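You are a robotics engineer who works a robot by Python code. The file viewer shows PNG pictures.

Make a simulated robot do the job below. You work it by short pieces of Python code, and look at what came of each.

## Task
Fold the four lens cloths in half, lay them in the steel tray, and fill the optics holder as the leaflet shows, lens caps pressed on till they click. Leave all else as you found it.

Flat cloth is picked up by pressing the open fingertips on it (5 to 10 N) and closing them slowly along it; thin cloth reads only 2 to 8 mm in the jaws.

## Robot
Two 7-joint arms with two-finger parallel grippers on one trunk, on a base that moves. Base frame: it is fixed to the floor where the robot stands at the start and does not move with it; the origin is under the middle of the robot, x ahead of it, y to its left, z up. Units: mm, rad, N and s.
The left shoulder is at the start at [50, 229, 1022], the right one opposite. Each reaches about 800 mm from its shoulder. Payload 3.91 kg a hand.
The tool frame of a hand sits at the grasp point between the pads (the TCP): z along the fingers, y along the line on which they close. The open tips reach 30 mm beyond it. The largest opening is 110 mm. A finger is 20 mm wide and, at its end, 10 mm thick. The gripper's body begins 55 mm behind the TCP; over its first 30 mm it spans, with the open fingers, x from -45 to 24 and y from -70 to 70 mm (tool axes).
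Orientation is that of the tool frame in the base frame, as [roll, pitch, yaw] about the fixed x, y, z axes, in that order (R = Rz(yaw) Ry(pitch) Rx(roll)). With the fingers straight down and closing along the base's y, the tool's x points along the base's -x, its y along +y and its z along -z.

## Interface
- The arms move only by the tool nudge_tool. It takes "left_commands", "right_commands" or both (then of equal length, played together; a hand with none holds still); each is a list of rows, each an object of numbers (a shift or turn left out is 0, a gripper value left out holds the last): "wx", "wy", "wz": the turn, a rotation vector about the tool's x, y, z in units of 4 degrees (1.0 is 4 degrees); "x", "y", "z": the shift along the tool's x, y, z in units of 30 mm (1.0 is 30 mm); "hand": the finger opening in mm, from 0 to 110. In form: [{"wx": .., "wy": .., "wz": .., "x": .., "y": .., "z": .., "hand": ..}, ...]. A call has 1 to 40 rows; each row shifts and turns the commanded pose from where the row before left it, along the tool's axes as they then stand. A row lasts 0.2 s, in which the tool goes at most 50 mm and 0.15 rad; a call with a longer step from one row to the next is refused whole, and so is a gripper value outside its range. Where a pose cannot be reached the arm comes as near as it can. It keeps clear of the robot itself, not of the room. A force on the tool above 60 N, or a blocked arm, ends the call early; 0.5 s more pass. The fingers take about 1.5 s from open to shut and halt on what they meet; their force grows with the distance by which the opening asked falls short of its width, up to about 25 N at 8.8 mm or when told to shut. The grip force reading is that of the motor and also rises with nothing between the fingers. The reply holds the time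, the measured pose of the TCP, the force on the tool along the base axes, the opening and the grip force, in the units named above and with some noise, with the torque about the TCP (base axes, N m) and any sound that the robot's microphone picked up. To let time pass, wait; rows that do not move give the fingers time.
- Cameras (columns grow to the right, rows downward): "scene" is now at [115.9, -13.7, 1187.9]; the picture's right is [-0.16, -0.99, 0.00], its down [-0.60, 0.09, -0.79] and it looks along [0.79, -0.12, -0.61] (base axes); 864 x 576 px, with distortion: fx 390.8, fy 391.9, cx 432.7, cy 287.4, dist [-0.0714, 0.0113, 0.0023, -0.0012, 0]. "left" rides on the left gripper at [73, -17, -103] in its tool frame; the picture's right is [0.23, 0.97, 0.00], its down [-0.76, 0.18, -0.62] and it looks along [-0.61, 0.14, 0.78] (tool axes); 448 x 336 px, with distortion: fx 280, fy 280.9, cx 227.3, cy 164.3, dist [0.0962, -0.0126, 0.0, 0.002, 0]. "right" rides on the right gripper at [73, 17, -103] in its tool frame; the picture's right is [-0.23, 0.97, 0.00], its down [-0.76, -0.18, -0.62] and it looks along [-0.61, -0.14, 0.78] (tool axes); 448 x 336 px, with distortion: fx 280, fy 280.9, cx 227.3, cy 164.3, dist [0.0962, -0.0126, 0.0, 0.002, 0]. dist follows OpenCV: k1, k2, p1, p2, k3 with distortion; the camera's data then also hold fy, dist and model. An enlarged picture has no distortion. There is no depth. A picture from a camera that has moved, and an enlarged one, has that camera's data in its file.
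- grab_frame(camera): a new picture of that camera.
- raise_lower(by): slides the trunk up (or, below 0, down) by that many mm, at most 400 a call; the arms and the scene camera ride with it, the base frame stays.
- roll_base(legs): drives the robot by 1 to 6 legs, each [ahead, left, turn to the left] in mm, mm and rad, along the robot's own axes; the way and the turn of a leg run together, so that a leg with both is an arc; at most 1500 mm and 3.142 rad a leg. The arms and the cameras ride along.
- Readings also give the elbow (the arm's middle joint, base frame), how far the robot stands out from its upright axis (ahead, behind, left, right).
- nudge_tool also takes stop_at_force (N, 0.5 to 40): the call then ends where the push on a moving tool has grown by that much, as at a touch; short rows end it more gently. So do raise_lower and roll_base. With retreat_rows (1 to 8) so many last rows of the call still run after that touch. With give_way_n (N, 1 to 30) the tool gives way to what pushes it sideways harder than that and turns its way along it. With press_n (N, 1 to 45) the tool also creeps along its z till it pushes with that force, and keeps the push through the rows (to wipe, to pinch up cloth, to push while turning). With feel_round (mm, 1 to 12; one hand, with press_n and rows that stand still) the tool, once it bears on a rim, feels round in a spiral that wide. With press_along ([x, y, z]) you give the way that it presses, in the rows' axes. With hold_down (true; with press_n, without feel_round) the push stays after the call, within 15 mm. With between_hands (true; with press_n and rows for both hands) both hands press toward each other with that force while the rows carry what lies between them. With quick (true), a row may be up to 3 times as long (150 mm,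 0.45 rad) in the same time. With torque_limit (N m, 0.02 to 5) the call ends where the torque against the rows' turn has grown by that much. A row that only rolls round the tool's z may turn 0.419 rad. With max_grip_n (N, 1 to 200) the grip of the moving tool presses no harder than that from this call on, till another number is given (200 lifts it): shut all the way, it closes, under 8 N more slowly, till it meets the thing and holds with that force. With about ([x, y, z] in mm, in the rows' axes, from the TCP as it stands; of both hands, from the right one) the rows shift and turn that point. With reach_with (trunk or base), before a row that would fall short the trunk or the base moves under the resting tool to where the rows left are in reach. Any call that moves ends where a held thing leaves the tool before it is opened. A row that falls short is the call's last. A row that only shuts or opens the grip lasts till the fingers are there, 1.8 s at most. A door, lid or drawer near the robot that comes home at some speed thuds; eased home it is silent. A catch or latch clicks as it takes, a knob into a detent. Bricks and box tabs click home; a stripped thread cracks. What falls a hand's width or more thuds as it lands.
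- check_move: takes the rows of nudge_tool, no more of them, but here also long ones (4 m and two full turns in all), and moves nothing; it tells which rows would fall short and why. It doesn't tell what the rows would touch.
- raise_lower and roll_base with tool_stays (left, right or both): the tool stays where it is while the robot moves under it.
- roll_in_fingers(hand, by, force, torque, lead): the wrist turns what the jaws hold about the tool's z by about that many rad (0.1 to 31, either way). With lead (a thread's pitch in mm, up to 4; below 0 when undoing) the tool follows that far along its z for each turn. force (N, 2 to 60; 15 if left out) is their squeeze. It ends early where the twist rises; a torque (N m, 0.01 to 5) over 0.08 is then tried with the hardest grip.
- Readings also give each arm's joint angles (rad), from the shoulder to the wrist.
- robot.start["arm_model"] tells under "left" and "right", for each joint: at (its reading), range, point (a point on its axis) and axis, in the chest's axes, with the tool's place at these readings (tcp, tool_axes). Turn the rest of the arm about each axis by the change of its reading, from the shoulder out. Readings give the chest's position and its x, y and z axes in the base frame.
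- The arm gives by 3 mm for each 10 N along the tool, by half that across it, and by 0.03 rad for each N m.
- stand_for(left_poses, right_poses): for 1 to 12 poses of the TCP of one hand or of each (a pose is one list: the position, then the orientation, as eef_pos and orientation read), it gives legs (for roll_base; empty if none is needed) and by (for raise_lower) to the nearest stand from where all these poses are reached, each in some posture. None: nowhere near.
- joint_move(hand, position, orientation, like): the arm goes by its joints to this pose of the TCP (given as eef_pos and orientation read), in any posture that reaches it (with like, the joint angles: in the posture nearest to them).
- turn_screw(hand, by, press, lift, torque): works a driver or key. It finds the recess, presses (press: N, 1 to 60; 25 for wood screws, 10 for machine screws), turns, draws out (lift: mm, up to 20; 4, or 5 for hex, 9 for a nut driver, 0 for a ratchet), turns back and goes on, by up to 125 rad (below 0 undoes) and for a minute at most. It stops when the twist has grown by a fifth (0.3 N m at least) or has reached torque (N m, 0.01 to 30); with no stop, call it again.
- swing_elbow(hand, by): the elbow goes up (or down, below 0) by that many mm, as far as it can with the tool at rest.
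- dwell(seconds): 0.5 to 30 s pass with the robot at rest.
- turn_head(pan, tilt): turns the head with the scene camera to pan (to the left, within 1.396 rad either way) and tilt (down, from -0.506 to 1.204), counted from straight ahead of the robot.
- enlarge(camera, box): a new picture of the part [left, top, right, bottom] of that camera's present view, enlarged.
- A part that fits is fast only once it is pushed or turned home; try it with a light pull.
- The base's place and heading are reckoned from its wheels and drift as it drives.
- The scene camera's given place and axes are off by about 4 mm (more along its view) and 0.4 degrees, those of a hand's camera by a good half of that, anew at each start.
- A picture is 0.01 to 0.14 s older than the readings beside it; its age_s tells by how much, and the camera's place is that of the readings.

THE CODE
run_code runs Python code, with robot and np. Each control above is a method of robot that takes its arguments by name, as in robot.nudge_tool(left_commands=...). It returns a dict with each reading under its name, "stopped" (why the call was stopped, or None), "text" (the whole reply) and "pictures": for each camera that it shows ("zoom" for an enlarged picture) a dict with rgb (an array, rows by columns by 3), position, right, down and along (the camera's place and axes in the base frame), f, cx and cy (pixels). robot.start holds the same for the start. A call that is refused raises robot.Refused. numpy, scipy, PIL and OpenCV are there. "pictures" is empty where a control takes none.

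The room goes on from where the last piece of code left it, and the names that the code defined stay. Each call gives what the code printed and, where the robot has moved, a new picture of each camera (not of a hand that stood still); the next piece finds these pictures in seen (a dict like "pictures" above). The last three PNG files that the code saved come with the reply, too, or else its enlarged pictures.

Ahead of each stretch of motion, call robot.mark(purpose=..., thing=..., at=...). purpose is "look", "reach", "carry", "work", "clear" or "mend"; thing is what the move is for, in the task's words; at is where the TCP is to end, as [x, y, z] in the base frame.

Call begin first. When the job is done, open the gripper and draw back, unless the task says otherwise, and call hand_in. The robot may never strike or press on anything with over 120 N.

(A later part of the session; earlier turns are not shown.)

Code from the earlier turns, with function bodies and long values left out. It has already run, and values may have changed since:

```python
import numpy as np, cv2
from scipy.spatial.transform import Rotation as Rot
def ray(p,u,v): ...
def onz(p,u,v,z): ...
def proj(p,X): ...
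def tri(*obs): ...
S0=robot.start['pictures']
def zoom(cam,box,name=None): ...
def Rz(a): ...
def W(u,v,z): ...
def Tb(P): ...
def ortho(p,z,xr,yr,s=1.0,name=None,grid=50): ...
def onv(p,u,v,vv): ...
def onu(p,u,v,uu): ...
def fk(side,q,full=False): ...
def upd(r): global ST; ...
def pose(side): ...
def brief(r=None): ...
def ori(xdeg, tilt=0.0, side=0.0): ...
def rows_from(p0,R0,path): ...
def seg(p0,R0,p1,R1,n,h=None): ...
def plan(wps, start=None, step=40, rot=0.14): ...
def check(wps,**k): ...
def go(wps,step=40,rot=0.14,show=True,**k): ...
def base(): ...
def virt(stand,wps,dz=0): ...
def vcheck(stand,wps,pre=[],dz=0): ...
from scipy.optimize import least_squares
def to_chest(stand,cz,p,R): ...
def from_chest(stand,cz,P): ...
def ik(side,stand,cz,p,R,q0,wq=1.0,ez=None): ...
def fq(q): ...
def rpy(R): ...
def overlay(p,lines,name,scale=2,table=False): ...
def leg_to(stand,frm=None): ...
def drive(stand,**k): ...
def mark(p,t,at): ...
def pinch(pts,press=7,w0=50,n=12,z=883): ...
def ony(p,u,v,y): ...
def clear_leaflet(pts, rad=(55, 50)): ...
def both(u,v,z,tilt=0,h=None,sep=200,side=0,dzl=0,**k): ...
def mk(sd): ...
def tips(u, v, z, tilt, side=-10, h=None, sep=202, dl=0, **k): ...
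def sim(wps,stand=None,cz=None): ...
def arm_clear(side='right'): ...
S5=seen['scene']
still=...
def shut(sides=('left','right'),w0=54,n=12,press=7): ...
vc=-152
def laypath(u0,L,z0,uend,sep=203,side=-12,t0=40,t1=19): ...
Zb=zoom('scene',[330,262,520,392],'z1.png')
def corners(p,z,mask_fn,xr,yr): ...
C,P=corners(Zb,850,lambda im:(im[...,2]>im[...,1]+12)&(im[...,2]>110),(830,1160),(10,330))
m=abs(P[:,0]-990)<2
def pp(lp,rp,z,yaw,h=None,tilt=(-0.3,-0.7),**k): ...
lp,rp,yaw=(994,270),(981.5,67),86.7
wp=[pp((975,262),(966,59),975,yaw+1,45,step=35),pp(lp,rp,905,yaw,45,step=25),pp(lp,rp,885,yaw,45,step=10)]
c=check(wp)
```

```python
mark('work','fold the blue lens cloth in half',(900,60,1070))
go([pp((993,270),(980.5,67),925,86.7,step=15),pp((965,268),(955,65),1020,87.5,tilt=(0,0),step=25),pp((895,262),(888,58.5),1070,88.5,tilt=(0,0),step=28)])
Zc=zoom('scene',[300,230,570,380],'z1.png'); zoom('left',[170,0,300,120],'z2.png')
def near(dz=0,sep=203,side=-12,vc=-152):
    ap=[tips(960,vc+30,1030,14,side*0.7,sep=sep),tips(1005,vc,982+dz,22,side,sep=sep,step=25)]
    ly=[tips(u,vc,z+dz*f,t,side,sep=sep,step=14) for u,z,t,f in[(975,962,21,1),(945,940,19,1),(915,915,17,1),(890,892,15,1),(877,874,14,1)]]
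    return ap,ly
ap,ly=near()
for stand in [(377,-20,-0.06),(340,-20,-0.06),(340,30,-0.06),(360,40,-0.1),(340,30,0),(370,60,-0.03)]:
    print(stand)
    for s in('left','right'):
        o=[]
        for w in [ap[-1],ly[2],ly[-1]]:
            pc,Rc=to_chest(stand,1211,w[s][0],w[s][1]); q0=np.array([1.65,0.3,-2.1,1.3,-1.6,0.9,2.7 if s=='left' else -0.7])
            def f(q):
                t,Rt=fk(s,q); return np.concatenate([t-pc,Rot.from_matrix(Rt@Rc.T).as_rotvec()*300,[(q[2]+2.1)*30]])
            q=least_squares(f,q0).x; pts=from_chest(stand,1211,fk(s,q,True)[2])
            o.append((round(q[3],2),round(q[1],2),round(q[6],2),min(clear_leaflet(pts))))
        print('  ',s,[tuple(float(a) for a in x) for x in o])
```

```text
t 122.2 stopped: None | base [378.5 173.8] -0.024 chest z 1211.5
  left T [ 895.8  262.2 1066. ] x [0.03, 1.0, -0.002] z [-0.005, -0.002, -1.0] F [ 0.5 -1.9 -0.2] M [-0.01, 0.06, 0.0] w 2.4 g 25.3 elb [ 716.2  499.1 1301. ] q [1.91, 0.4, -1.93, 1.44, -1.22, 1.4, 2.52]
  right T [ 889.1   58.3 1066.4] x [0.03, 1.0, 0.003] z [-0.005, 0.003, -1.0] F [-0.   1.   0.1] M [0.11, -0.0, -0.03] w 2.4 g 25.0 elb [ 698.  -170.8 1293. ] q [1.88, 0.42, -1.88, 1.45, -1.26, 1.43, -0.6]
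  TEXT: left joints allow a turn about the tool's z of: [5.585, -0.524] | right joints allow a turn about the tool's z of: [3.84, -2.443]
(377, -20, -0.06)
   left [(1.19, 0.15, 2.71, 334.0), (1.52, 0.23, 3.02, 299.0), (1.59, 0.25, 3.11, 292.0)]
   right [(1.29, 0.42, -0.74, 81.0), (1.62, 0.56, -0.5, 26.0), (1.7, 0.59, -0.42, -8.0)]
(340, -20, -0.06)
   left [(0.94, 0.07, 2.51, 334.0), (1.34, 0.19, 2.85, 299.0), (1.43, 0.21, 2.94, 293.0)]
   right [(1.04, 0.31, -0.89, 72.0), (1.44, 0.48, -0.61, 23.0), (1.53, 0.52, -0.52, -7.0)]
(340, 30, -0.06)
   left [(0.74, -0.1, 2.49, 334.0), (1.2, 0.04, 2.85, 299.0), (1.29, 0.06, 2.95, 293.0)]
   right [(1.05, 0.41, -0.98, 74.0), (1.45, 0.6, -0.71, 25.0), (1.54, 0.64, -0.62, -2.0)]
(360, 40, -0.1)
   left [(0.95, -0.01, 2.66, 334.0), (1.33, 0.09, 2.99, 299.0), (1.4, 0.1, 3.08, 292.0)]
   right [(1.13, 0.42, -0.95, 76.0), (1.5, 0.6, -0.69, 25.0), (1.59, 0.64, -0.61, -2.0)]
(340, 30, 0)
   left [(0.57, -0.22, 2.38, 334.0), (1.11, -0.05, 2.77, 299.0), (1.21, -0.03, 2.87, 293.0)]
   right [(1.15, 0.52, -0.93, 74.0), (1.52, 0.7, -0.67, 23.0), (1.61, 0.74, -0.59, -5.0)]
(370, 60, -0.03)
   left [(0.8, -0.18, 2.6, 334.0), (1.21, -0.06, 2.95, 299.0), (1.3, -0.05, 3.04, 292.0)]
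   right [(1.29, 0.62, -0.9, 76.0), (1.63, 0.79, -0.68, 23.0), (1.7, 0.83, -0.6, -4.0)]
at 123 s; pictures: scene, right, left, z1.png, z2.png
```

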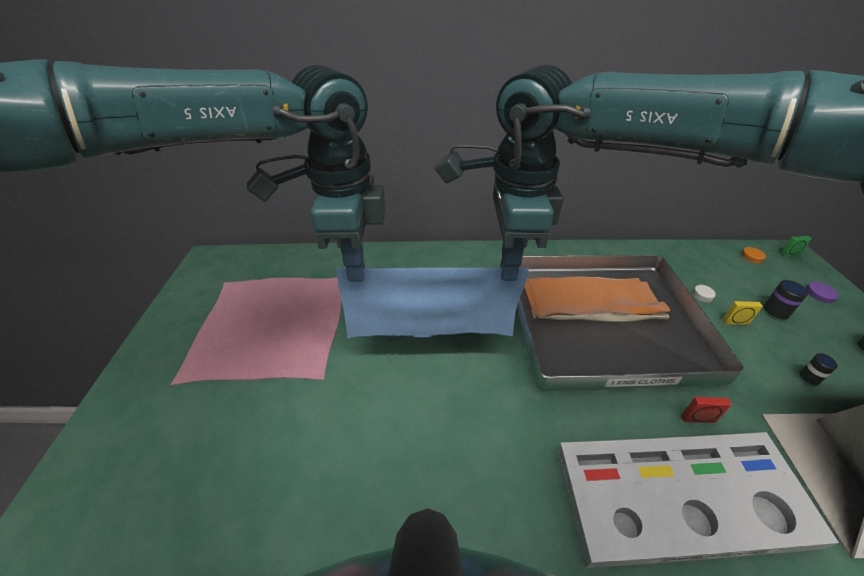

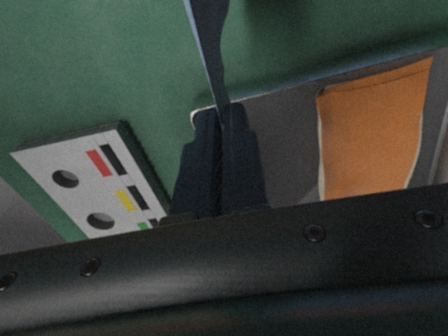

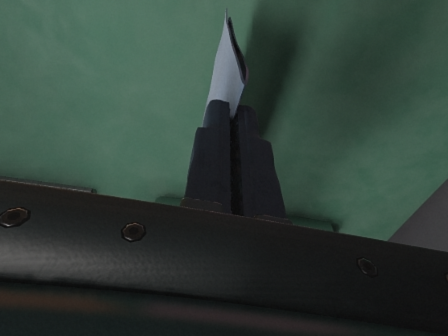

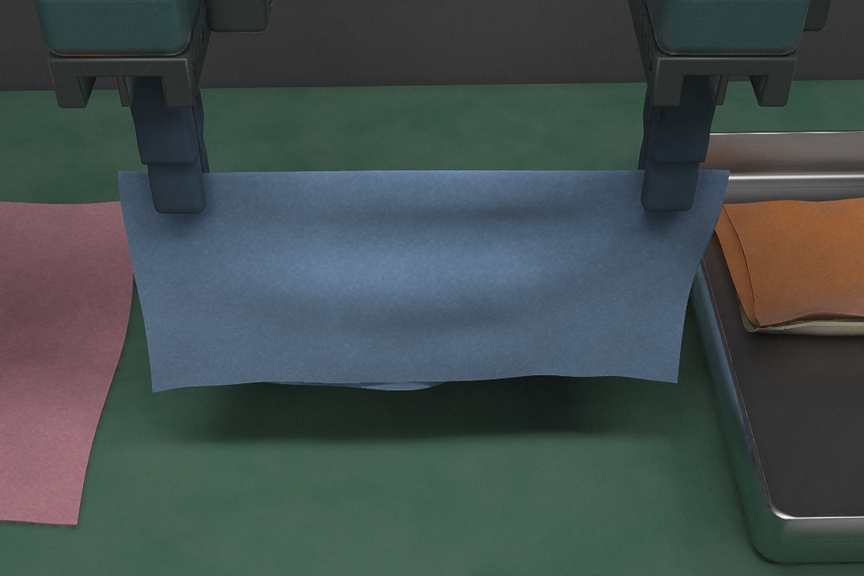

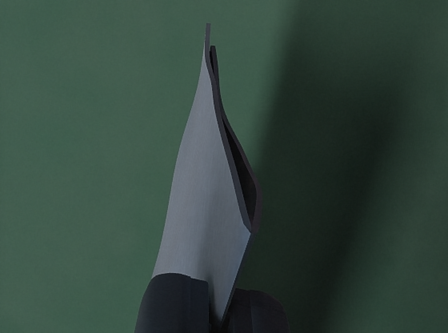

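```python
def relaxed(stand,cz,s,p,R,j3=-2.1):
    pc,Rc=to_chest(stand,cz,p,R); q0=np.array([1.65,0.3,-2.1,1.3,-1.6,0.9,2.7 if s=='left' else -0.7])
    def f(q):
        t,Rt=fk(s,q); return np.concatenate([t-pc,Rot.from_matrix(Rt@Rc.T).as_rotvec()*300,[(q[2]-j3)*30]])
    sol=least_squares(f,q0); q=sol.x; pts=from_chest(stand,cz,fk(s,q,True)[2])
    return q,pts,np.linalg.norm(sol.fun[:6])
for stand in [(350,10,-0.06),(350,50,-0.06),(350,90,-0.1)]:
  for side,t in [(-12,5),(-20,5),(-20,0),(-25,3)]:
    o=[]
    for w in [tips(1005,-150,982,22,side),tips(877,-150,876,t,side)]:
        ql,pl,el=relaxed(stand,1211,'left',*w['left'][:2]); qr,pr,er=relaxed(stand,1211,'right',*w['right'][:2])
        o.append((round(el),round(ql[3],2),round(ql[1],2),round(ql[6],2),min(clear_leaflet(pr))))
    print(stand,side,t,[tuple(float(a) for a in x) for x in o])
```

```text
(350, 10, -0.06) -12 5 [(0.0, 0.92, 0.0, 2.56, 75.0), (0.0, 1.25, 0.1, 2.7, 7.0)]
(350, 10, -0.06) -20 5 [(0.0, 1.01, 0.09, 2.56, 77.0), (0.0, 1.31, 0.19, 2.64, 15.0)]
(350, 10, -0.06) -20 0 [(0.0, 1.01, 0.09, 2.56, 77.0), (0.0, 1.21, 0.16, 2.47, 19.0)]
(350, 10, -0.06) -25 3 [(0.0, 1.05, 0.13, 2.54, 78.0), (0.0, 1.3, 0.23, 2.5, 20.0)]
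(350, 50, -0.06) -12 5 [(0.0, 0.75, -0.13, 2.53, 77.0), (0.0, 1.12, -0.02, 2.69, 11.0)]
(350, 50, -0.06) -20 5 [(0.0, 0.87, -0.04, 2.55, 81.0), (0.0, 1.2, 0.07, 2.65, 20.0)]
(350, 50, -0.06) -20 0 [(0.0, 0.87, -0.04, 2.55, 81.0), (0.0, 1.1, 0.04, 2.48, 25.0)]
(350, 50, -0.06) -25 3 [(0.0, 0.93, 0.01, 2.54, 83.0), (0.0, 1.2, 0.11, 2.52, 27.0)]
(350, 90, -0.1) -12 5 [(0.0, 0.61, -0.21, 2.52, 82.0), (0.0, 1.02, -0.09, 2.71, 21.0)]
(350, 90, -0.1) -20 5 [(0.0, 0.77, -0.1, 2.57, 88.0), (0.0, 1.13, 0.0, 2.69, 33.0)]
(350, 90, -0.1) -20 0 [(0.0, 0.77, -0.1, 2.57, 88.0), (0.0, 1.02, -0.02, 2.51, 37.0)]
(350, 90, -0.1) -25 3 [(0.0, 0.85, -0.05, 2.58, 91.0), (0.0, 1.14, 0.05, 2.57, 41.0)]
at 123 s; pictures: none, as the robot has not moved
```

```python
def tips2(u,v,z,tilt,sl,sr,h=None,sep=203,**k):
    Rl=ori(90,tilt,sl);Rr=ori(90,tilt,sr)
    return dict(left=(np.array([u,v+sep/2,z])-30*Tb(Rl[:,2]),Rl,h),right=(np.array([u,v-sep/2,z])-30*Tb(Rr[:,2]),Rr,h),**k)
def near(dz=0,sep=203,vc=-152):
    ap=[tips2(950,vc+50,1030,14,-3,-3,sep=sep),tips2(1005,vc,984+dz,26,-6,-6,sep=sep,step=25)]
    ly=[tips2(u,vc,z+dz*f,t,0.7*s_,s_,sep=sep,step=14) for u,z,t,s_,f in[(975,962,22,-8,.8),(945,940,17,-10,.8),(915,915,12,-14,1),(890,892,8,-17,1),(877,876,6,-18,1)]]
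    return ap,ly
ap,ly=near()
for stand in [(360,80,-0.1),(370,90,-0.12),(365,100,-0.15)]:
    o=[]
    for w in ap[1:]+ly:
        ql,pl,el=relaxed(stand,1211,'left',*w['left'][:2]); qr,pr,er=relaxed(stand,1211,'right',*w['right'][:2],j3=-2.0)
        o.append((round(el),round(ql[3],2),round(ql[1],2),round(ql[6],2),min(clear_leaflet(pr))))
    print(stand,[tuple(float(a) for a in x) for x in o])
    vcheck(stand,ap+ly)
```

```text
(360, 80, -0.1) [(0.0, 0.76, -0.19, 2.69, 61.0), (0.0, 0.87, -0.16, 2.75, 50.0), (0.0, 0.97, -0.13, 2.77, 40.0), (0.0, 1.06, -0.08, 2.79, 30.0), (0.0, 1.13, -0.05, 2.8, 21.0), (0.0, 1.14, -0.04, 2.8, 14.0)]
19 rows: every row is in reach
(370, 90, -0.12) [(0.0, 0.83, -0.17, 2.76, 62.0), (0.0, 0.93, -0.15, 2.81, 51.0), (0.0, 1.02, -0.11, 2.84, 41.0), (0.0, 1.11, -0.07, 2.85, 31.0), (0.0, 1.17, -0.04, 2.86, 22.0), (0.0, 1.19, -0.03, 2.86, 15.0)]
19 rows: every row is in reach
(365, 100, -0.15) [(0.0, 0.79, -0.17, 2.75, 64.0), (0.0, 0.9, -0.14, 2.81, 54.0), (0.0, 0.99, -0.11, 2.83, 44.0), (0.0, 1.09, -0.06, 2.85, 35.0), (0.0, 1.15, -0.03, 2.86, 28.0), (0.0, 1.16, -0.02, 2.86, 22.0)]
19 rows: every row is in reach
at 125 s; pictures: scene
```

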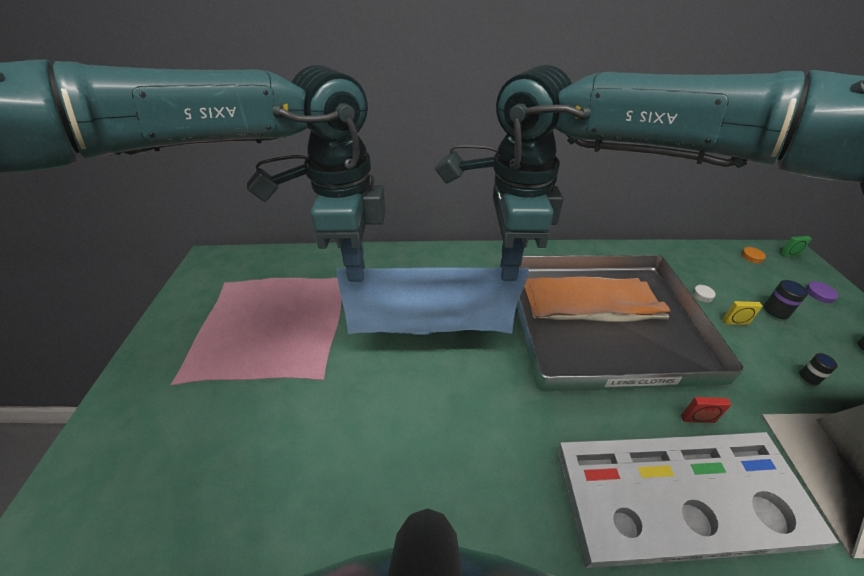

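```python
mark('carry','blue lens cloth to the steel tray',ap[-1]['right'][0])
drive((357,100,-0.15))
c=check(ap+ly)
if 'every row' in c['text']:
    go(ap); upd(robot.swing_elbow(hand='right',by=40)); print(arm_clear()); sim(ly)
    Za=zoom('scene',[400,190,660,400],'z1.png')
```

```text
t 126.6 stopped: None | base [355.7 102.1] -0.156 chest z 1211.3
  left T [ 880.6  121.1 1065.7] x [0.157, 0.988, -0.003] z [-0.005, -0.002, -1.0] F [ 0.  -1.7 -0.2] M [-0.03, 0.04, 0.03] w 2.4 g 25.0 elb [ 731.9  379.2 1301. ] q [1.91, 0.4, -1.93, 1.44, -1.22, 1.4, 2.52]
  right T [ 848.1  -79.9 1065.8] x [0.155, 0.988, -0.001] z [-0.006, -0.0, -1.0] F [0.2 0.9 0. ] M [0.11, 0.01, 0.01] w 2.4 g 25.2 elb [ 629.7 -282.2 1293. ] q [1.88, 0.41, -1.88, 1.45, -1.26, 1.43, -0.61]
22 rows: every row is in reach
t 129.3 stopped: None | base [355.6 101.8] -0.156 chest z 1211.3
  left T [ 991.8  -47.6 1010.5] x [0.002, 0.995, -0.099] z [0.434, -0.09, -0.896] F [-0.3 -0.7  0.9] M [-0.12, 0.03, -0.05] w 2.4 g 25.3 elb [ 727.2  202.7 1235. ] q [1.68, -0.17, -2.01, 0.71, -1.51, 1.04, 2.7]
  right T [ 991.8 -250.2 1010.7] x [0.002, 0.994, -0.108] z [0.438, -0.098, -0.894] F [-0.3  0.8  0.3] M [0.13, 0.04, 0.02] w 2.4 g 25.6 elb [ 623.5 -310.5 1236. ] q [1.68, 0.52, -1.92, 1.04, -1.62, 0.98, -1.15]
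  TEXT: left joints allow a turn about the tool's z of: [5.585, -0.175] | right joints allow a turn about the tool's z of: [4.014, -1.745]
[138, 88]
left [(0.0, 0.83, 2.77, 298.0), (0.0, 0.93, 2.8, 295.0), (0.0, 1.03, 2.83, 299.0), (0.0, 1.1, 2.84, 303.0), (0.0, 1.12, 2.84, 305.0)]
right [(0.0, 1.15, -1.1, 82.0), (0.0, 1.22, -1.04, 76.0), (0.0, 1.29, -0.96, 75.0), (0.0, 1.32, -0.89, 72.0), (0.0, 1.33, -0.86, 69.0)]
at 131 s; pictures: scene, right, left, z1.png
```

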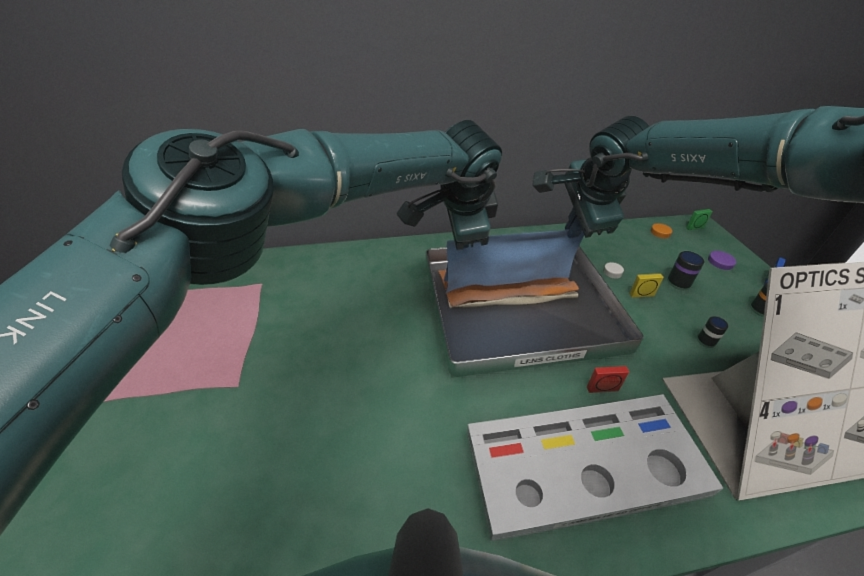

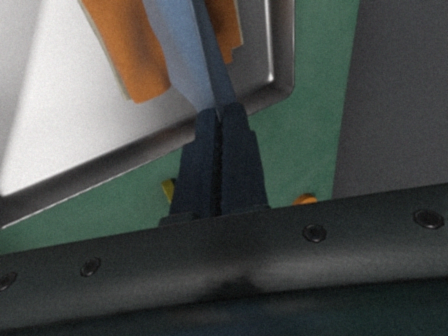

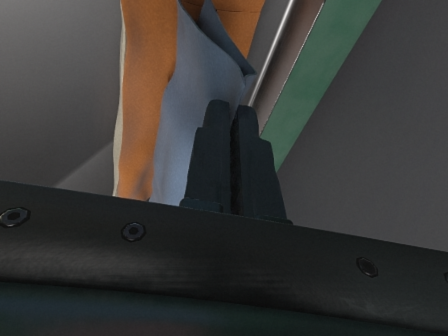

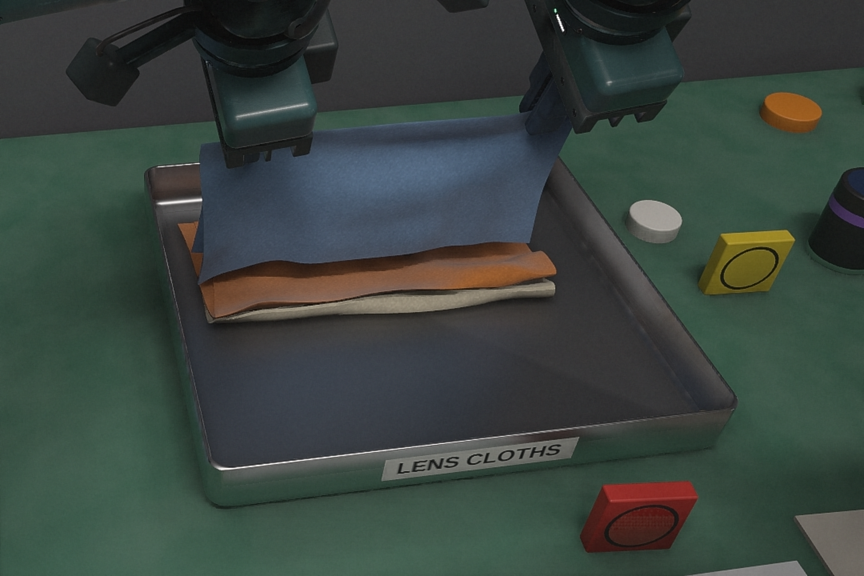

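```python
mark('carry','lay the blue lens cloth in the steel tray',ly[-1]['right'][0])
ly=[tips2(u,vc,z,t,0.7*s_,s_,step=14) for u,z,t,s_ in[(968,968,22,-8),(940,944,17,-10),(912,916,13,-13)]]
go(ly); print(arm_clear()); Za=zoom('scene',[420,230,660,400],'z1.png')
```

```text
t 133.0 stopped: None | base [355.6 101.9] -0.156 chest z 1212.2
  left T [905.1 -47.  944.8] x [0.0, 0.987, -0.163] z [0.23, -0.159, -0.96] F [-0.4 -1.6  0.3] M [-0.06, -0.07, -0.02] w 2.4 g 25.2 elb [ 740.9  240.9 1223.9] q [1.64, -0.04, -2.0, 1.07, -1.48, 0.99, 2.87]
  right T [ 905.5 -247.7  944. ] x [-0.003, 0.974, -0.227] z [0.225, -0.221, -0.949] F [0.  1.4 0.5] M [0.15, 0.01, -0.01] w 2.4 g 24.7 elb [ 615.7 -319.6 1251.1] q [1.76, 0.55, -2.19, 1.32, -1.61, 1.04, -0.93]
  TEXT: left joints allow a turn about the tool's z of: [5.76, -0.175] | right joints allow a turn about the tool's z of: [3.84, -1.92]
[121, 50]
at 133 s; pictures: scene, right, left, z1.png
```

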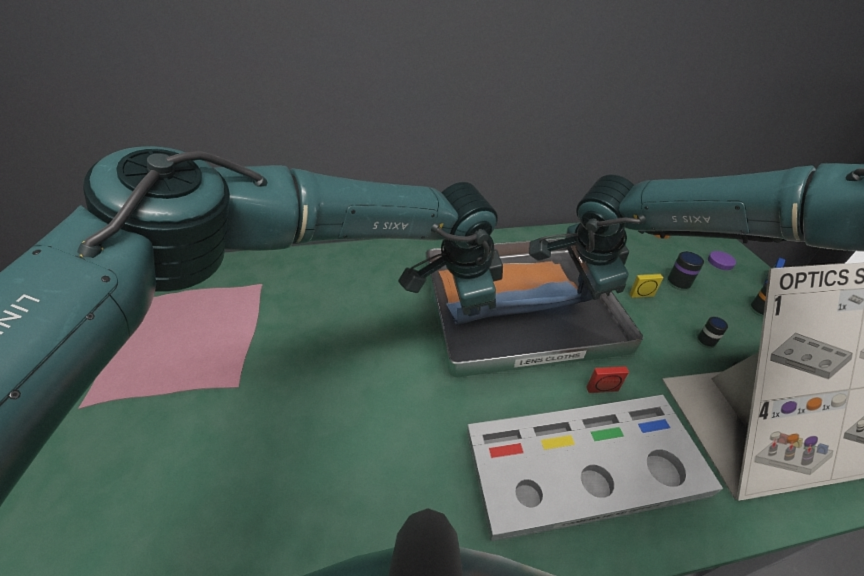

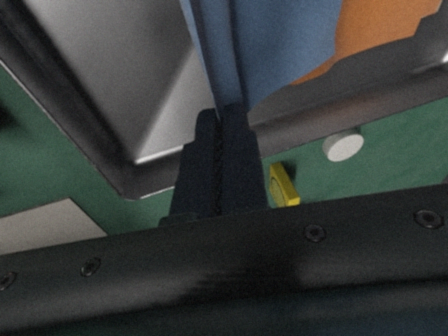

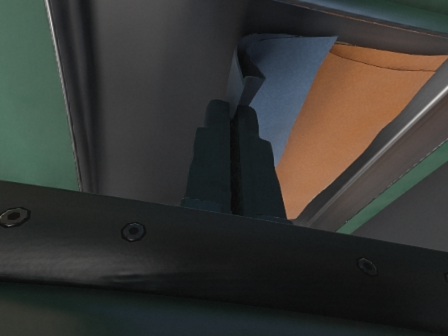

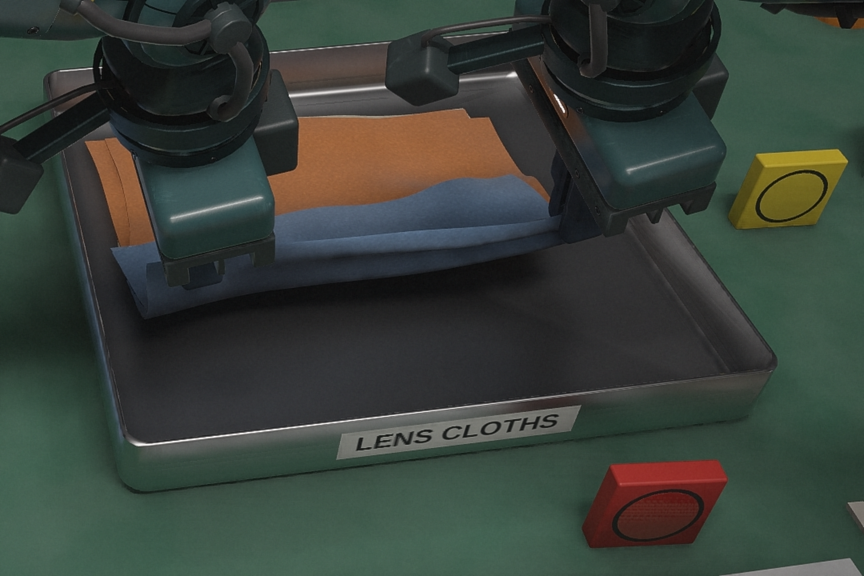

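```python
print([Tb(onz(Za,u,v,883)) for u,v in [(150,443),(450,406),(760,372)]], Tb(onz(seen['left'],75,140,881)),Tb(onz(seen['right'],70,125,883)))
ly=[tips2(u,vc,z,t,0.7*s_,s_,step=14) for u,z,t,s_ in[(886,893,10,-16),(872,877,9,-17)]]
sim(ly); go(ly); print(arm_clear()); Za=zoom('scene',[420,230,660,400],'z1.png')
```

```text
[array([836.7, -14.6, 883. ]), array([ 836.1, -162.5,  883. ]), array([ 832.8, -322.7,  883. ])] [ 829.1 -108.5  881. ] [ 825.5 -251.5  883. ]
left [(0.0, 1.15, 2.91, 296.0), (0.0, 1.19, 2.95, 296.0)]
right [(0.0, 1.39, -0.85, 46.0), (0.0, 1.42, -0.8, 41.0)]
t 134.4 stopped: None | base [355.6 101.8] -0.156 chest z 1212.1
  left T [867.5 -44.4 905.8] x [0.002, 0.978, -0.209] z [0.153, -0.207, -0.966] F [-0.3 -3.1 -0.2] M [-0.03, -0.08, 0.01] w 2.4 g 25.2 elb [ 743.8  255.2 1206. ] q [1.58, 0.01, -2.02, 1.19, -1.5, 0.92, 2.94]
  right T [ 866.9 -244.7  904.5] x [-0.004, 0.957, -0.289] z [0.157, -0.285, -0.946] F [-0.2  2.6  0.2] M [0.14, -0.04, 0.0] w 2.4 g 25.6 elb [ 613.6 -326.  1232. ] q [1.69, 0.57, -2.19, 1.43, -1.74, 1.11, -0.8]
  TEXT: left joints allow a turn about the tool's z of: [5.934, 0.0] | right joints allow a turn about the tool's z of: [3.84, -2.094]
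[108, 35]
at 134 s; pictures: scene, right, left, z1.png
```

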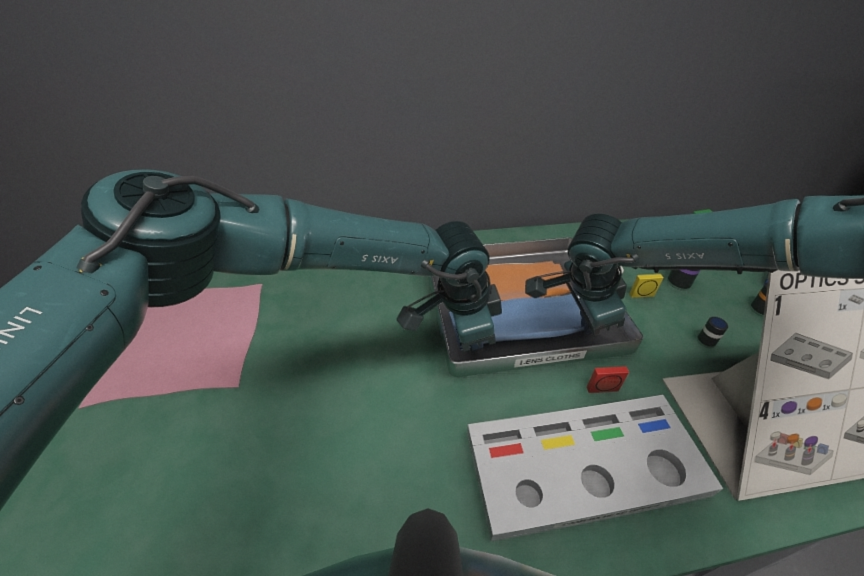

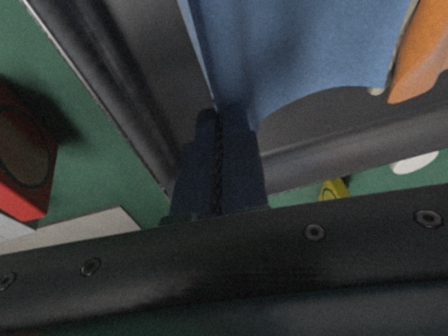

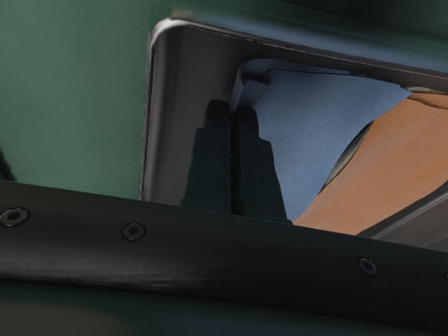

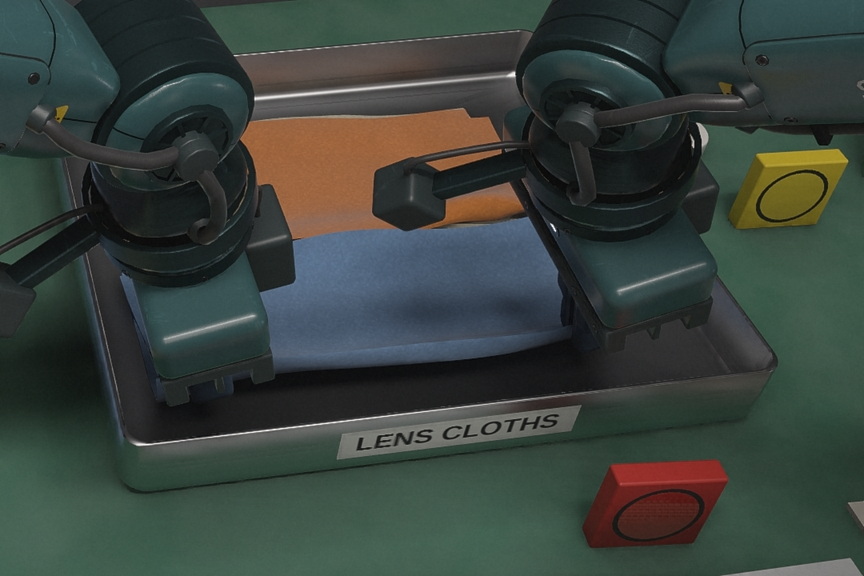

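```python
def relnear(z0=877,u0=872):
    return [tips2(u0,vc,z0,9,-12,-17,h=18,n=3),tips2(u0-10,vc,z0+5,7,-12,-17,h=18,step=6),tips2(u0-19,vc,max(z0+17,897),5,-11,-16,h=18,step=8),tips2(u0-20,vc+10,945,2,-7,-10,h=30,step=22),tips2(870,vc+130,1030,0,0,0,h=45,step=38)]
rel=relnear(); sim(rel); c=check(rel)
if 'every row' in c['text']:
    mark('clear','blue lens cloth',rel[-1]['right'][0]); go(rel)
    Za=zoom('scene',[420,230,660,390],'z1.png'); ortho(Za,858,(820,1140),(-330,10),2.2,'a.png')
```

```text
left [(0.0, 1.19, 2.95, 297.0), (0.0, 1.21, 2.94, 296.0), (0.0, 1.22, 2.92, 291.0), (0.0, 1.2, 2.86, 293.0), (0.0, 1.39, 2.75, 406.0)]
right [(0.0, 1.42, -0.8, 35.0), (0.0, 1.44, -0.81, 38.0), (0.0, 1.47, -0.84, 42.0), (0.0, 1.45, -0.96, 61.0), (0.0, 1.34, -0.91, 136.0)]
15 rows: every row is in reach
t 138.6 stopped: None | base [355.6 101.9] -0.156 chest z 1212.1
  left T [ 869.6   79.8 1060.6] x [-0.005, 1.0, 0.004] z [-0.002, 0.004, -1.0] F [ 0.  -0.2 -0.4] M [0.03, 0.0, 0.0] w 44.8 g 0.1 elb [ 736.7  344.2 1299.9] q [1.89, 0.29, -1.93, 1.39, -1.22, 1.39, 2.75]
  right T [ 871.  -122.7 1059.8] x [0.0, 1.0, -0.001] z [0.004, -0.001, -1.0] F [-0.1 -0.6 -0.1] M [0.08, -0.01, 0.0] w 45.4 g 0.1 elb [ 624.9 -292.1 1289.9] q [1.87, 0.45, -1.93, 1.35, -1.26, 1.42, -0.9]
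  TEXT: left joints allow a turn about the tool's z of: [5.76, -0.524] | right joints allow a turn about the tool's z of: [4.014, -2.094]
at 139 s; pictures: scene, right, left, z1.png, a.png
```

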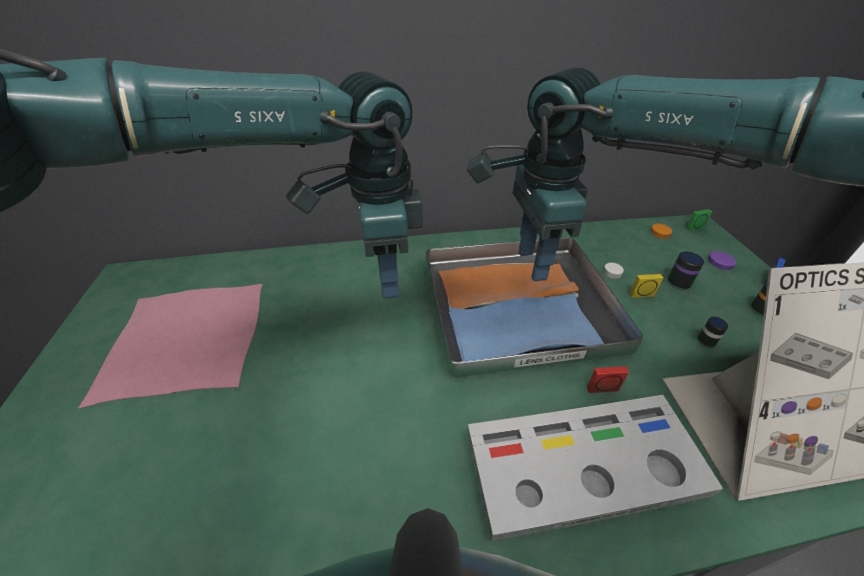

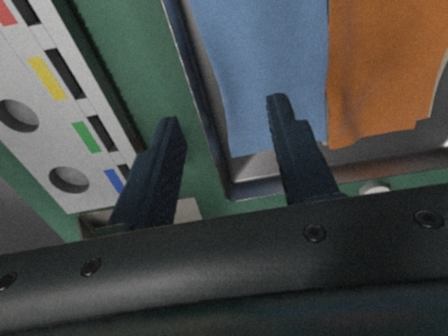

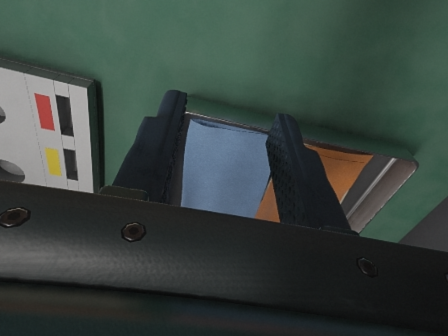

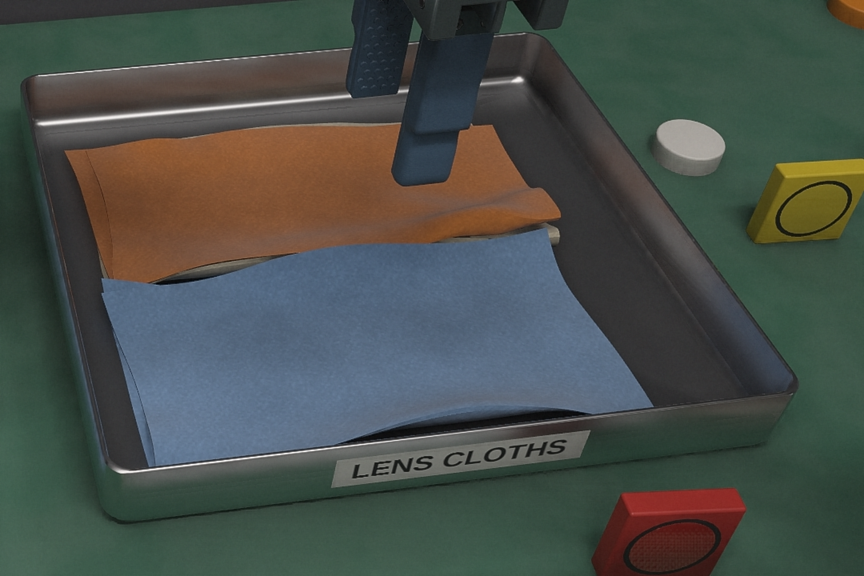

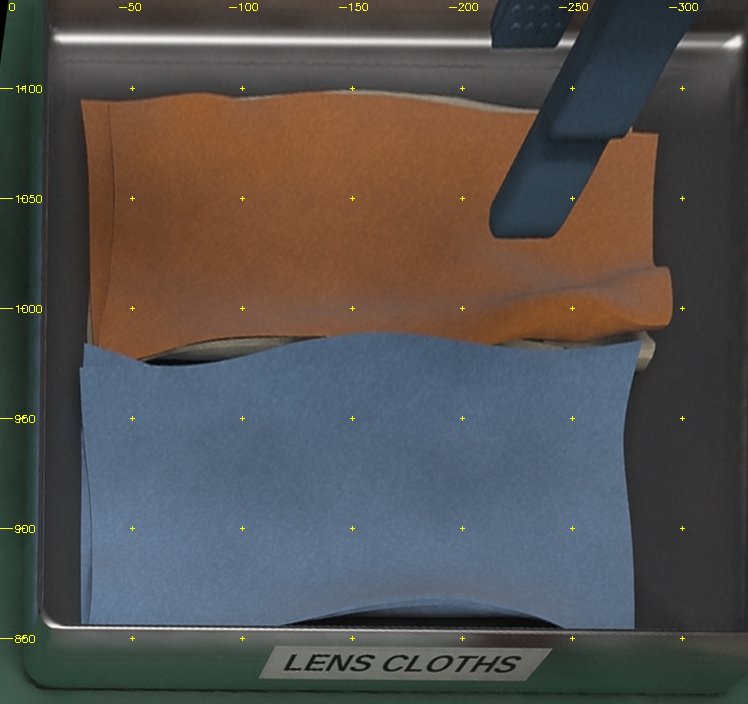

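```python
print('leg',Tb(onz(S5,355,556,0)),Tb(onz(S0['scene'],183,524,0)),Tb(onz(S0['scene'],201,524,0)))
wp=[pp((990,561),(995,360),940,91.8,45),pp((990,561),(995,360),878,91.8,45)]
for stand in [(377,410,0.05),(376,395,0.07),(376,380,0.08),(374,380,0.1)]:
    o=[]
    for w in wp:
        ql,pl,el=relaxed(stand,1211,'left',*w['left'][:2],j3=-2.0); qr,pr,er=relaxed(stand,1211,'right',*w['right'][:2],j3=-2.0)
        o.append((round(el),round(ql[3],2),round(ql[6],2),round(er),round(qr[3],2),round(qr[1],2)))
    print(stand,[tuple(float(a) for a in x) for x in o])
```

```text
leg [657.1 712.    0. ] [570.3 711.5   0. ] [571.4 658.4   0. ]
(377, 410, 0.05) [(0.0, 0.7, 2.08, 0.0, 0.64, 0.03), (0.0, 0.54, 2.01, 0.0, 0.46, -0.04)]
(376, 395, 0.07) [(0.0, 0.66, 2.03, 0.0, 0.63, 0.02), (0.0, 0.48, 1.95, 0.0, 0.44, -0.06)]
(376, 380, 0.08) [(0.0, 0.64, 2.0, 0.0, 0.59, -0.01), (0.0, 0.46, 1.92, 0.0, 0.37, -0.1)]
(374, 380, 0.1) [(0.0, 0.55, 1.95, 0.0, 0.63, 0.03), (0.0, 0.29, 1.83, 0.0, 0.44, -0.05)]
at 139 s; pictures: none, as the robot has not moved
```

```python
mark('reach','pink lens cloth',(925,300,1060))
drive((377,405,0.06))
Zb=zoom('scene',[290,240,520,400],'z1.png')
C,P=corners(Zb,850,lambda im:(im[...,0]>im[...,1]+12),(830,1160),(300,630)); print(C)
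for v in(561,460,360): m=abs(P[:,1]-v)<2; print(v,P[m,0].min(),P[m,0].max(),(P[m,0].min()+P[m,0].max())/2)
m=abs(P[:,0]-992)<2; print(P[m,1].min(),P[m,1].max())
```

```text
t 141.9 stopped: None | base [378.8 403.9] 0.07 chest z 1212.0
  left T [ 883.3  495.3 1060.6] x [-0.227, 0.974, 0.003] z [-0.002, 0.003, -1.0] F [ 0.3 -0.1  0.2] M [0.0, 0.05, -0.01] w 44.8 g 0.1 elb [ 695.3  724.1 1300.2] q [1.89, 0.29, -1.93, 1.39, -1.22, 1.39, 2.75]
  right T [ 929.4  298.6 1059.9] x [-0.22, 0.976, -0.002] z [0.004, -0.001, -1.0] F [-0.1 -0.7 -0.1] M [0.07, -0.0, 0.0] w 45.4 g 0.0 elb [ 728.    79.6 1290.1] q [1.87, 0.45, -1.93, 1.35, -1.26, 1.42, -0.9]
{'NL': array([862. , 587.5]), 'FL': array([1115.5,  591.5]), 'NR': array([869.5, 338. ]), 'FR': array([1123. ,  343.5])}
561 866.5 1105.0 985.75
460 871.5 1127.0 999.25
360 871.0 1123.0 997.0
334.0 587.5
at 142 s; pictures: scene, right, left, z1.png
```

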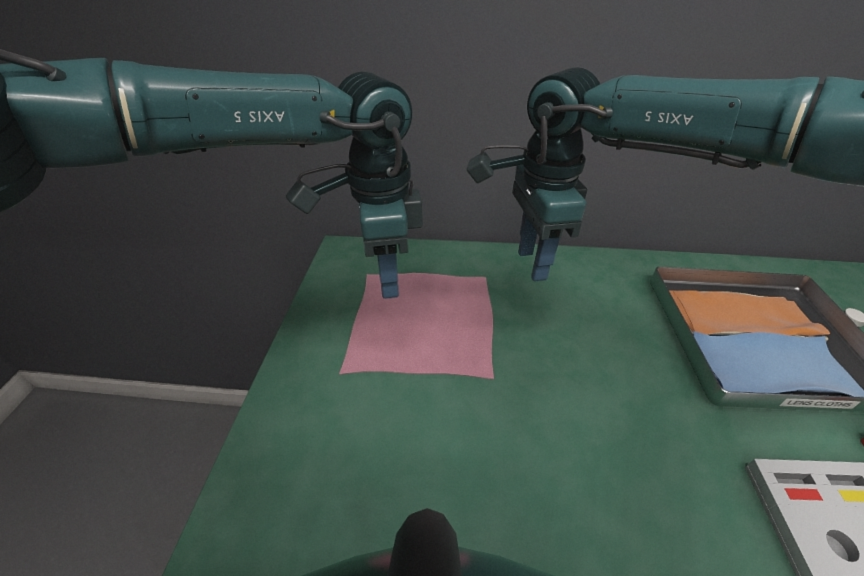

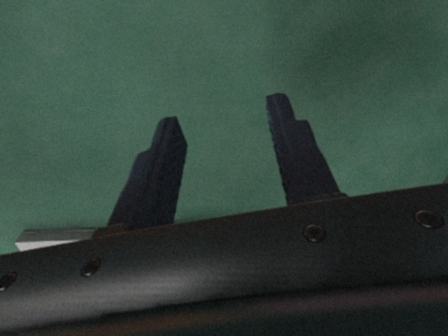

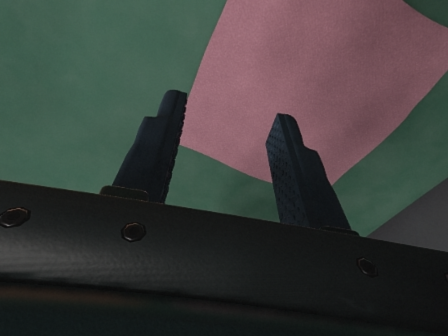

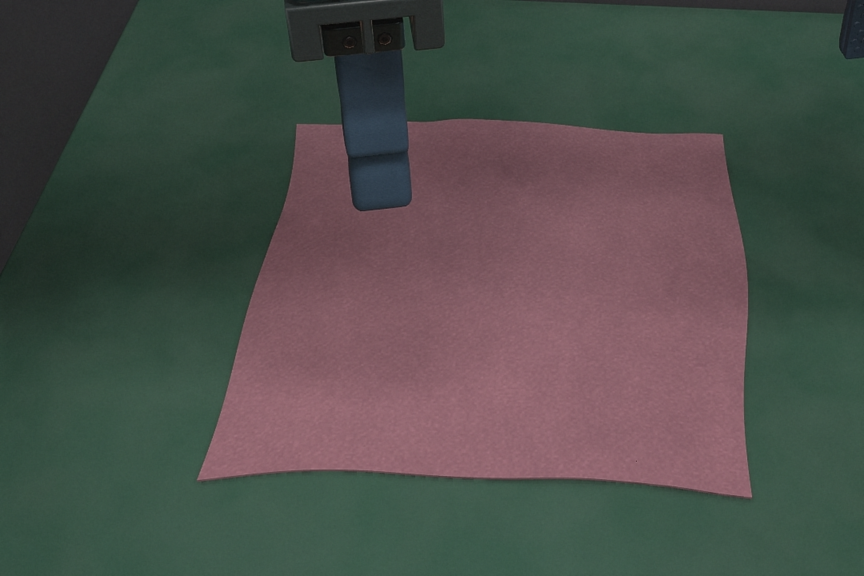

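```python
lp,rp,yaw=(992,561.5),(996.5,360),91.5
wp=[pp((965,548),(978,346),975,yaw+3,45,step=35),pp(lp,rp,905,yaw,45,tilt=(-0.45,-0.65),step=25),pp(lp,rp,884,yaw,45,tilt=(-0.45,-0.65),step=10)]
c=check(wp+[pp(lp,rp,872,yaw,45)])
if 'every row' in c['text']:
    mark('reach','pink lens cloth',(*rp,885)); go(wp)
    mark('work','pinch the pink lens cloth',(*rp,880))
    r=upd(robot.nudge_tool(left_commands=still,right_commands=still,press_n=8)); brief()
```

```text
12 rows: every row is in reach
t 145.1 stopped: None | base [378.8 404.1] 0.07 chest z 1211.9
  left T [992.2 561.4 884.2] x [-0.026, 1.0, -0.0] z [-0.007, -0.0, -1.0] F [-0.   0.1  0.1] M [-0.02, 0.01, 0.0] w 44.8 g 0.0 elb [ 717.2  645.5 1159. ] q [1.42, 0.03, -1.95, 0.47, -1.29, 1.27, 1.96]
  right T [996.6 360.7 884.3] x [-0.024, 1.0, 0.0] z [-0.014, -0.0, -1.0] F [-0.  -0.5  0. ] M [0.07, -0.01, -0.01] w 45.4 g 0.1 elb [ 746.5  222.6 1160.1] q [1.42, -0.02, -1.95, 0.5, -1.3, 1.28, -1.03]
  TEXT: left joints allow a turn about the tool's z of: [4.887, -1.047] | right joints allow a turn about the tool's z of: [4.014, -1.92]
t 146.5 stopped: None | base [378.8 404.1] 0.07 chest z 1212.0
  left T [991.7 561.5 876.8] x [-0.026, 1.0, 0.003] z [-0.005, 0.003, -1.0] F [-0.1  0.4  8.9] M [0.05, 0.08, 0.0] w 44.8 g 0.1 elb [ 716.3  638.2 1151.9] q [1.4, 0.0, -1.95, 0.42, -1.29, 1.27, 1.93]
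  right T [996.8 360.2 879. ] x [-0.022, 1.0, -0.004] z [-0.009, -0.004, -1.0] F [-1.8 -2.1  8.8] M [-0.07, -0.02, -0.02] w 45.4 g 0.0 elb [ 744.6  229.2 1154. ] q [1.41, -0.04, -1.95, 0.45, -1.3, 1.27, -1.05]
  TEXT: left joints allow a turn about the tool's z of: [4.887, -1.047] | right joints allow a turn about the tool's z of: [4.014, -1.92]
at 147 s; pictures: scene, right, left
```

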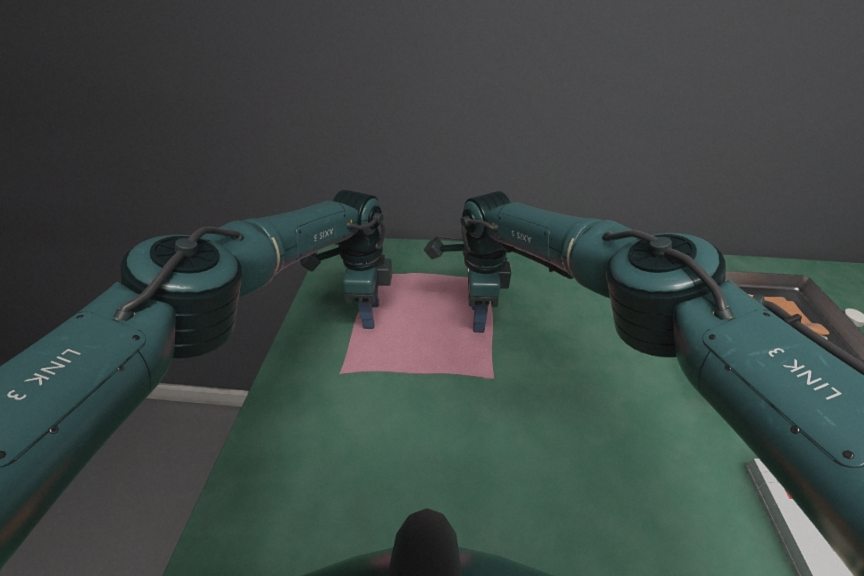

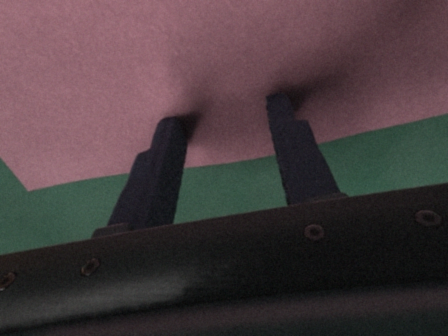

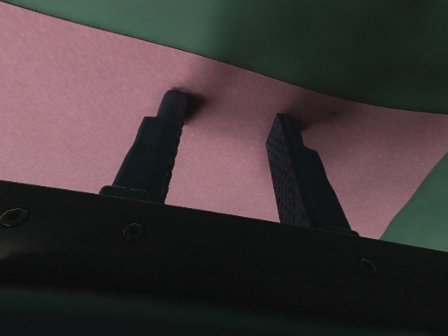

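```python
r=shut(w0=45,n=10,press=7)
zoom('right',[110,30,350,210],'z1.png'); zoom('left',[110,30,350,210],'z2.png');
```

```text
t 151.0 stopped: None | base [378.8 404.1] 0.07 chest z 1211.9
  left T [991.8 561.  876.9] x [-0.03, 1.0, 0.005] z [-0.004, 0.005, -1.0] F [-0.9  0.4  5.7] M [0.06, -0.01, 0.0] w 2.4 g 24.6 elb [ 716.5  637.3 1151.9] q [1.4, 0.0, -1.95, 0.42, -1.29, 1.27, 1.94]
  right T [996.3 360.3 878.9] x [-0.022, 1.0, -0.002] z [-0.011, -0.002, -1.0] F [-1.3 -0.7  8.8] M [0.03, 0.09, -0.02] w 2.4 g 25.2 elb [ 744.8  227.5 1154.8] q [1.41, -0.03, -1.95, 0.46, -1.3, 1.27, -1.04]
  TEXT: left joints allow a turn about the tool's z of: [4.887, -1.047] | right joints allow a turn about the tool's z of: [4.014, -1.92]
at 151 s; pictures: scene, right, left, z1.png, z2.png
```

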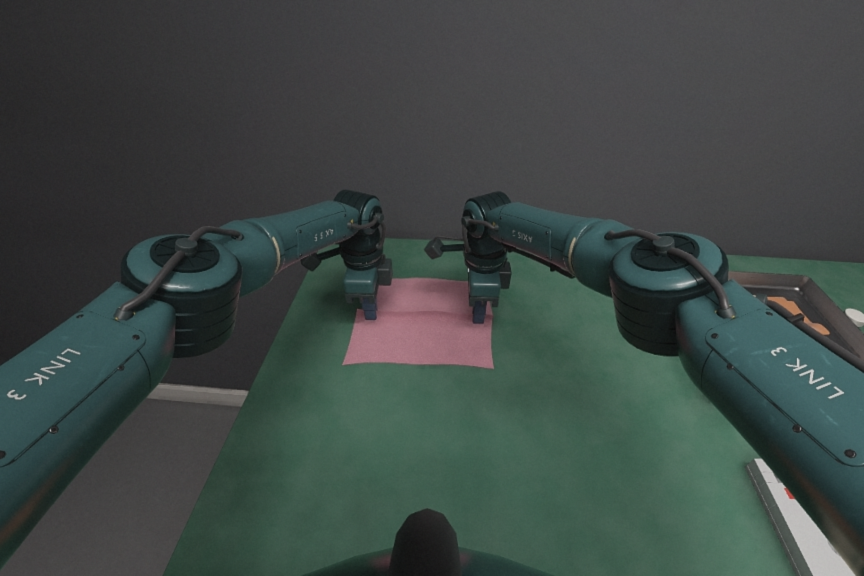

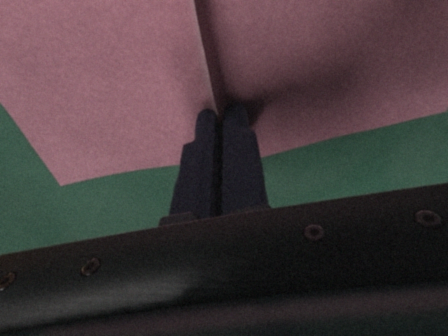

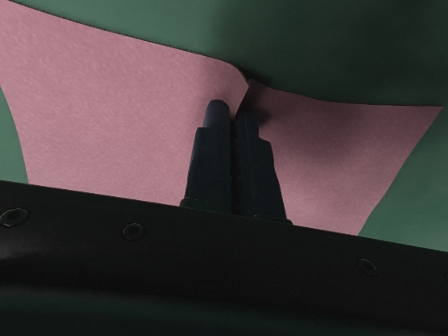

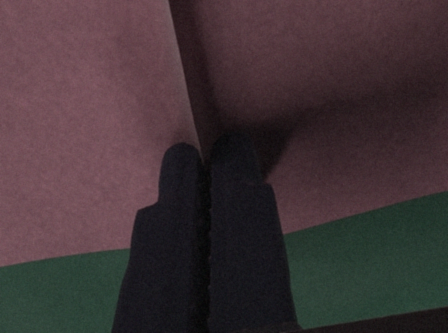

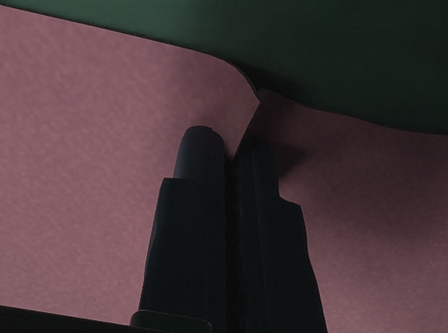

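```python
mark('work','fold the pink lens cloth in half',(902,350,1070))
go([pp((991,561.5),(996,360),925,91.5,step=15),pp((962,558),(969,356.5),1020,92.5,tilt=(0,0),step=25),pp((890,551),(904,349.7),1072,94,tilt=(0,0),step=28)])
Zc=zoom('scene',[300,230,570,380],'z1.png'); zoom('left',[170,0,300,120],'z2.png');
```

```text
t 153.9 stopped: None | base [378.8 404.1] 0.07 chest z 1212.3
  left T [ 890.7  552.3 1068.3] x [-0.063, 0.998, -0.01] z [-0.001, -0.01, -1.0] F [ 0.4 -2.9  0.1] M [-0.06, -0.01, 0.0] w 2.4 g 25.4 elb [ 681.3  766.8 1294. ] q [1.88, 0.43, -1.89, 1.42, -1.26, 1.43, 2.49]
  right T [ 903.8  349.4 1067.5] x [-0.073, 0.997, 0.004] z [-0.001, 0.004, -1.0] F [0.  1.9 0.2] M [0.18, 0.03, -0.02] w 2.4 g 24.8 elb [ 733.6  103.7 1294.9] q [1.87, 0.37, -1.89, 1.4, -1.25, 1.42, -0.62]
  TEXT: left joints allow a turn about the tool's z of: [5.411, -0.524] | right joints allow a turn about the tool's z of: [3.84, -2.269]
at 154 s; pictures: scene, right, left, z1.png, z2.png
```

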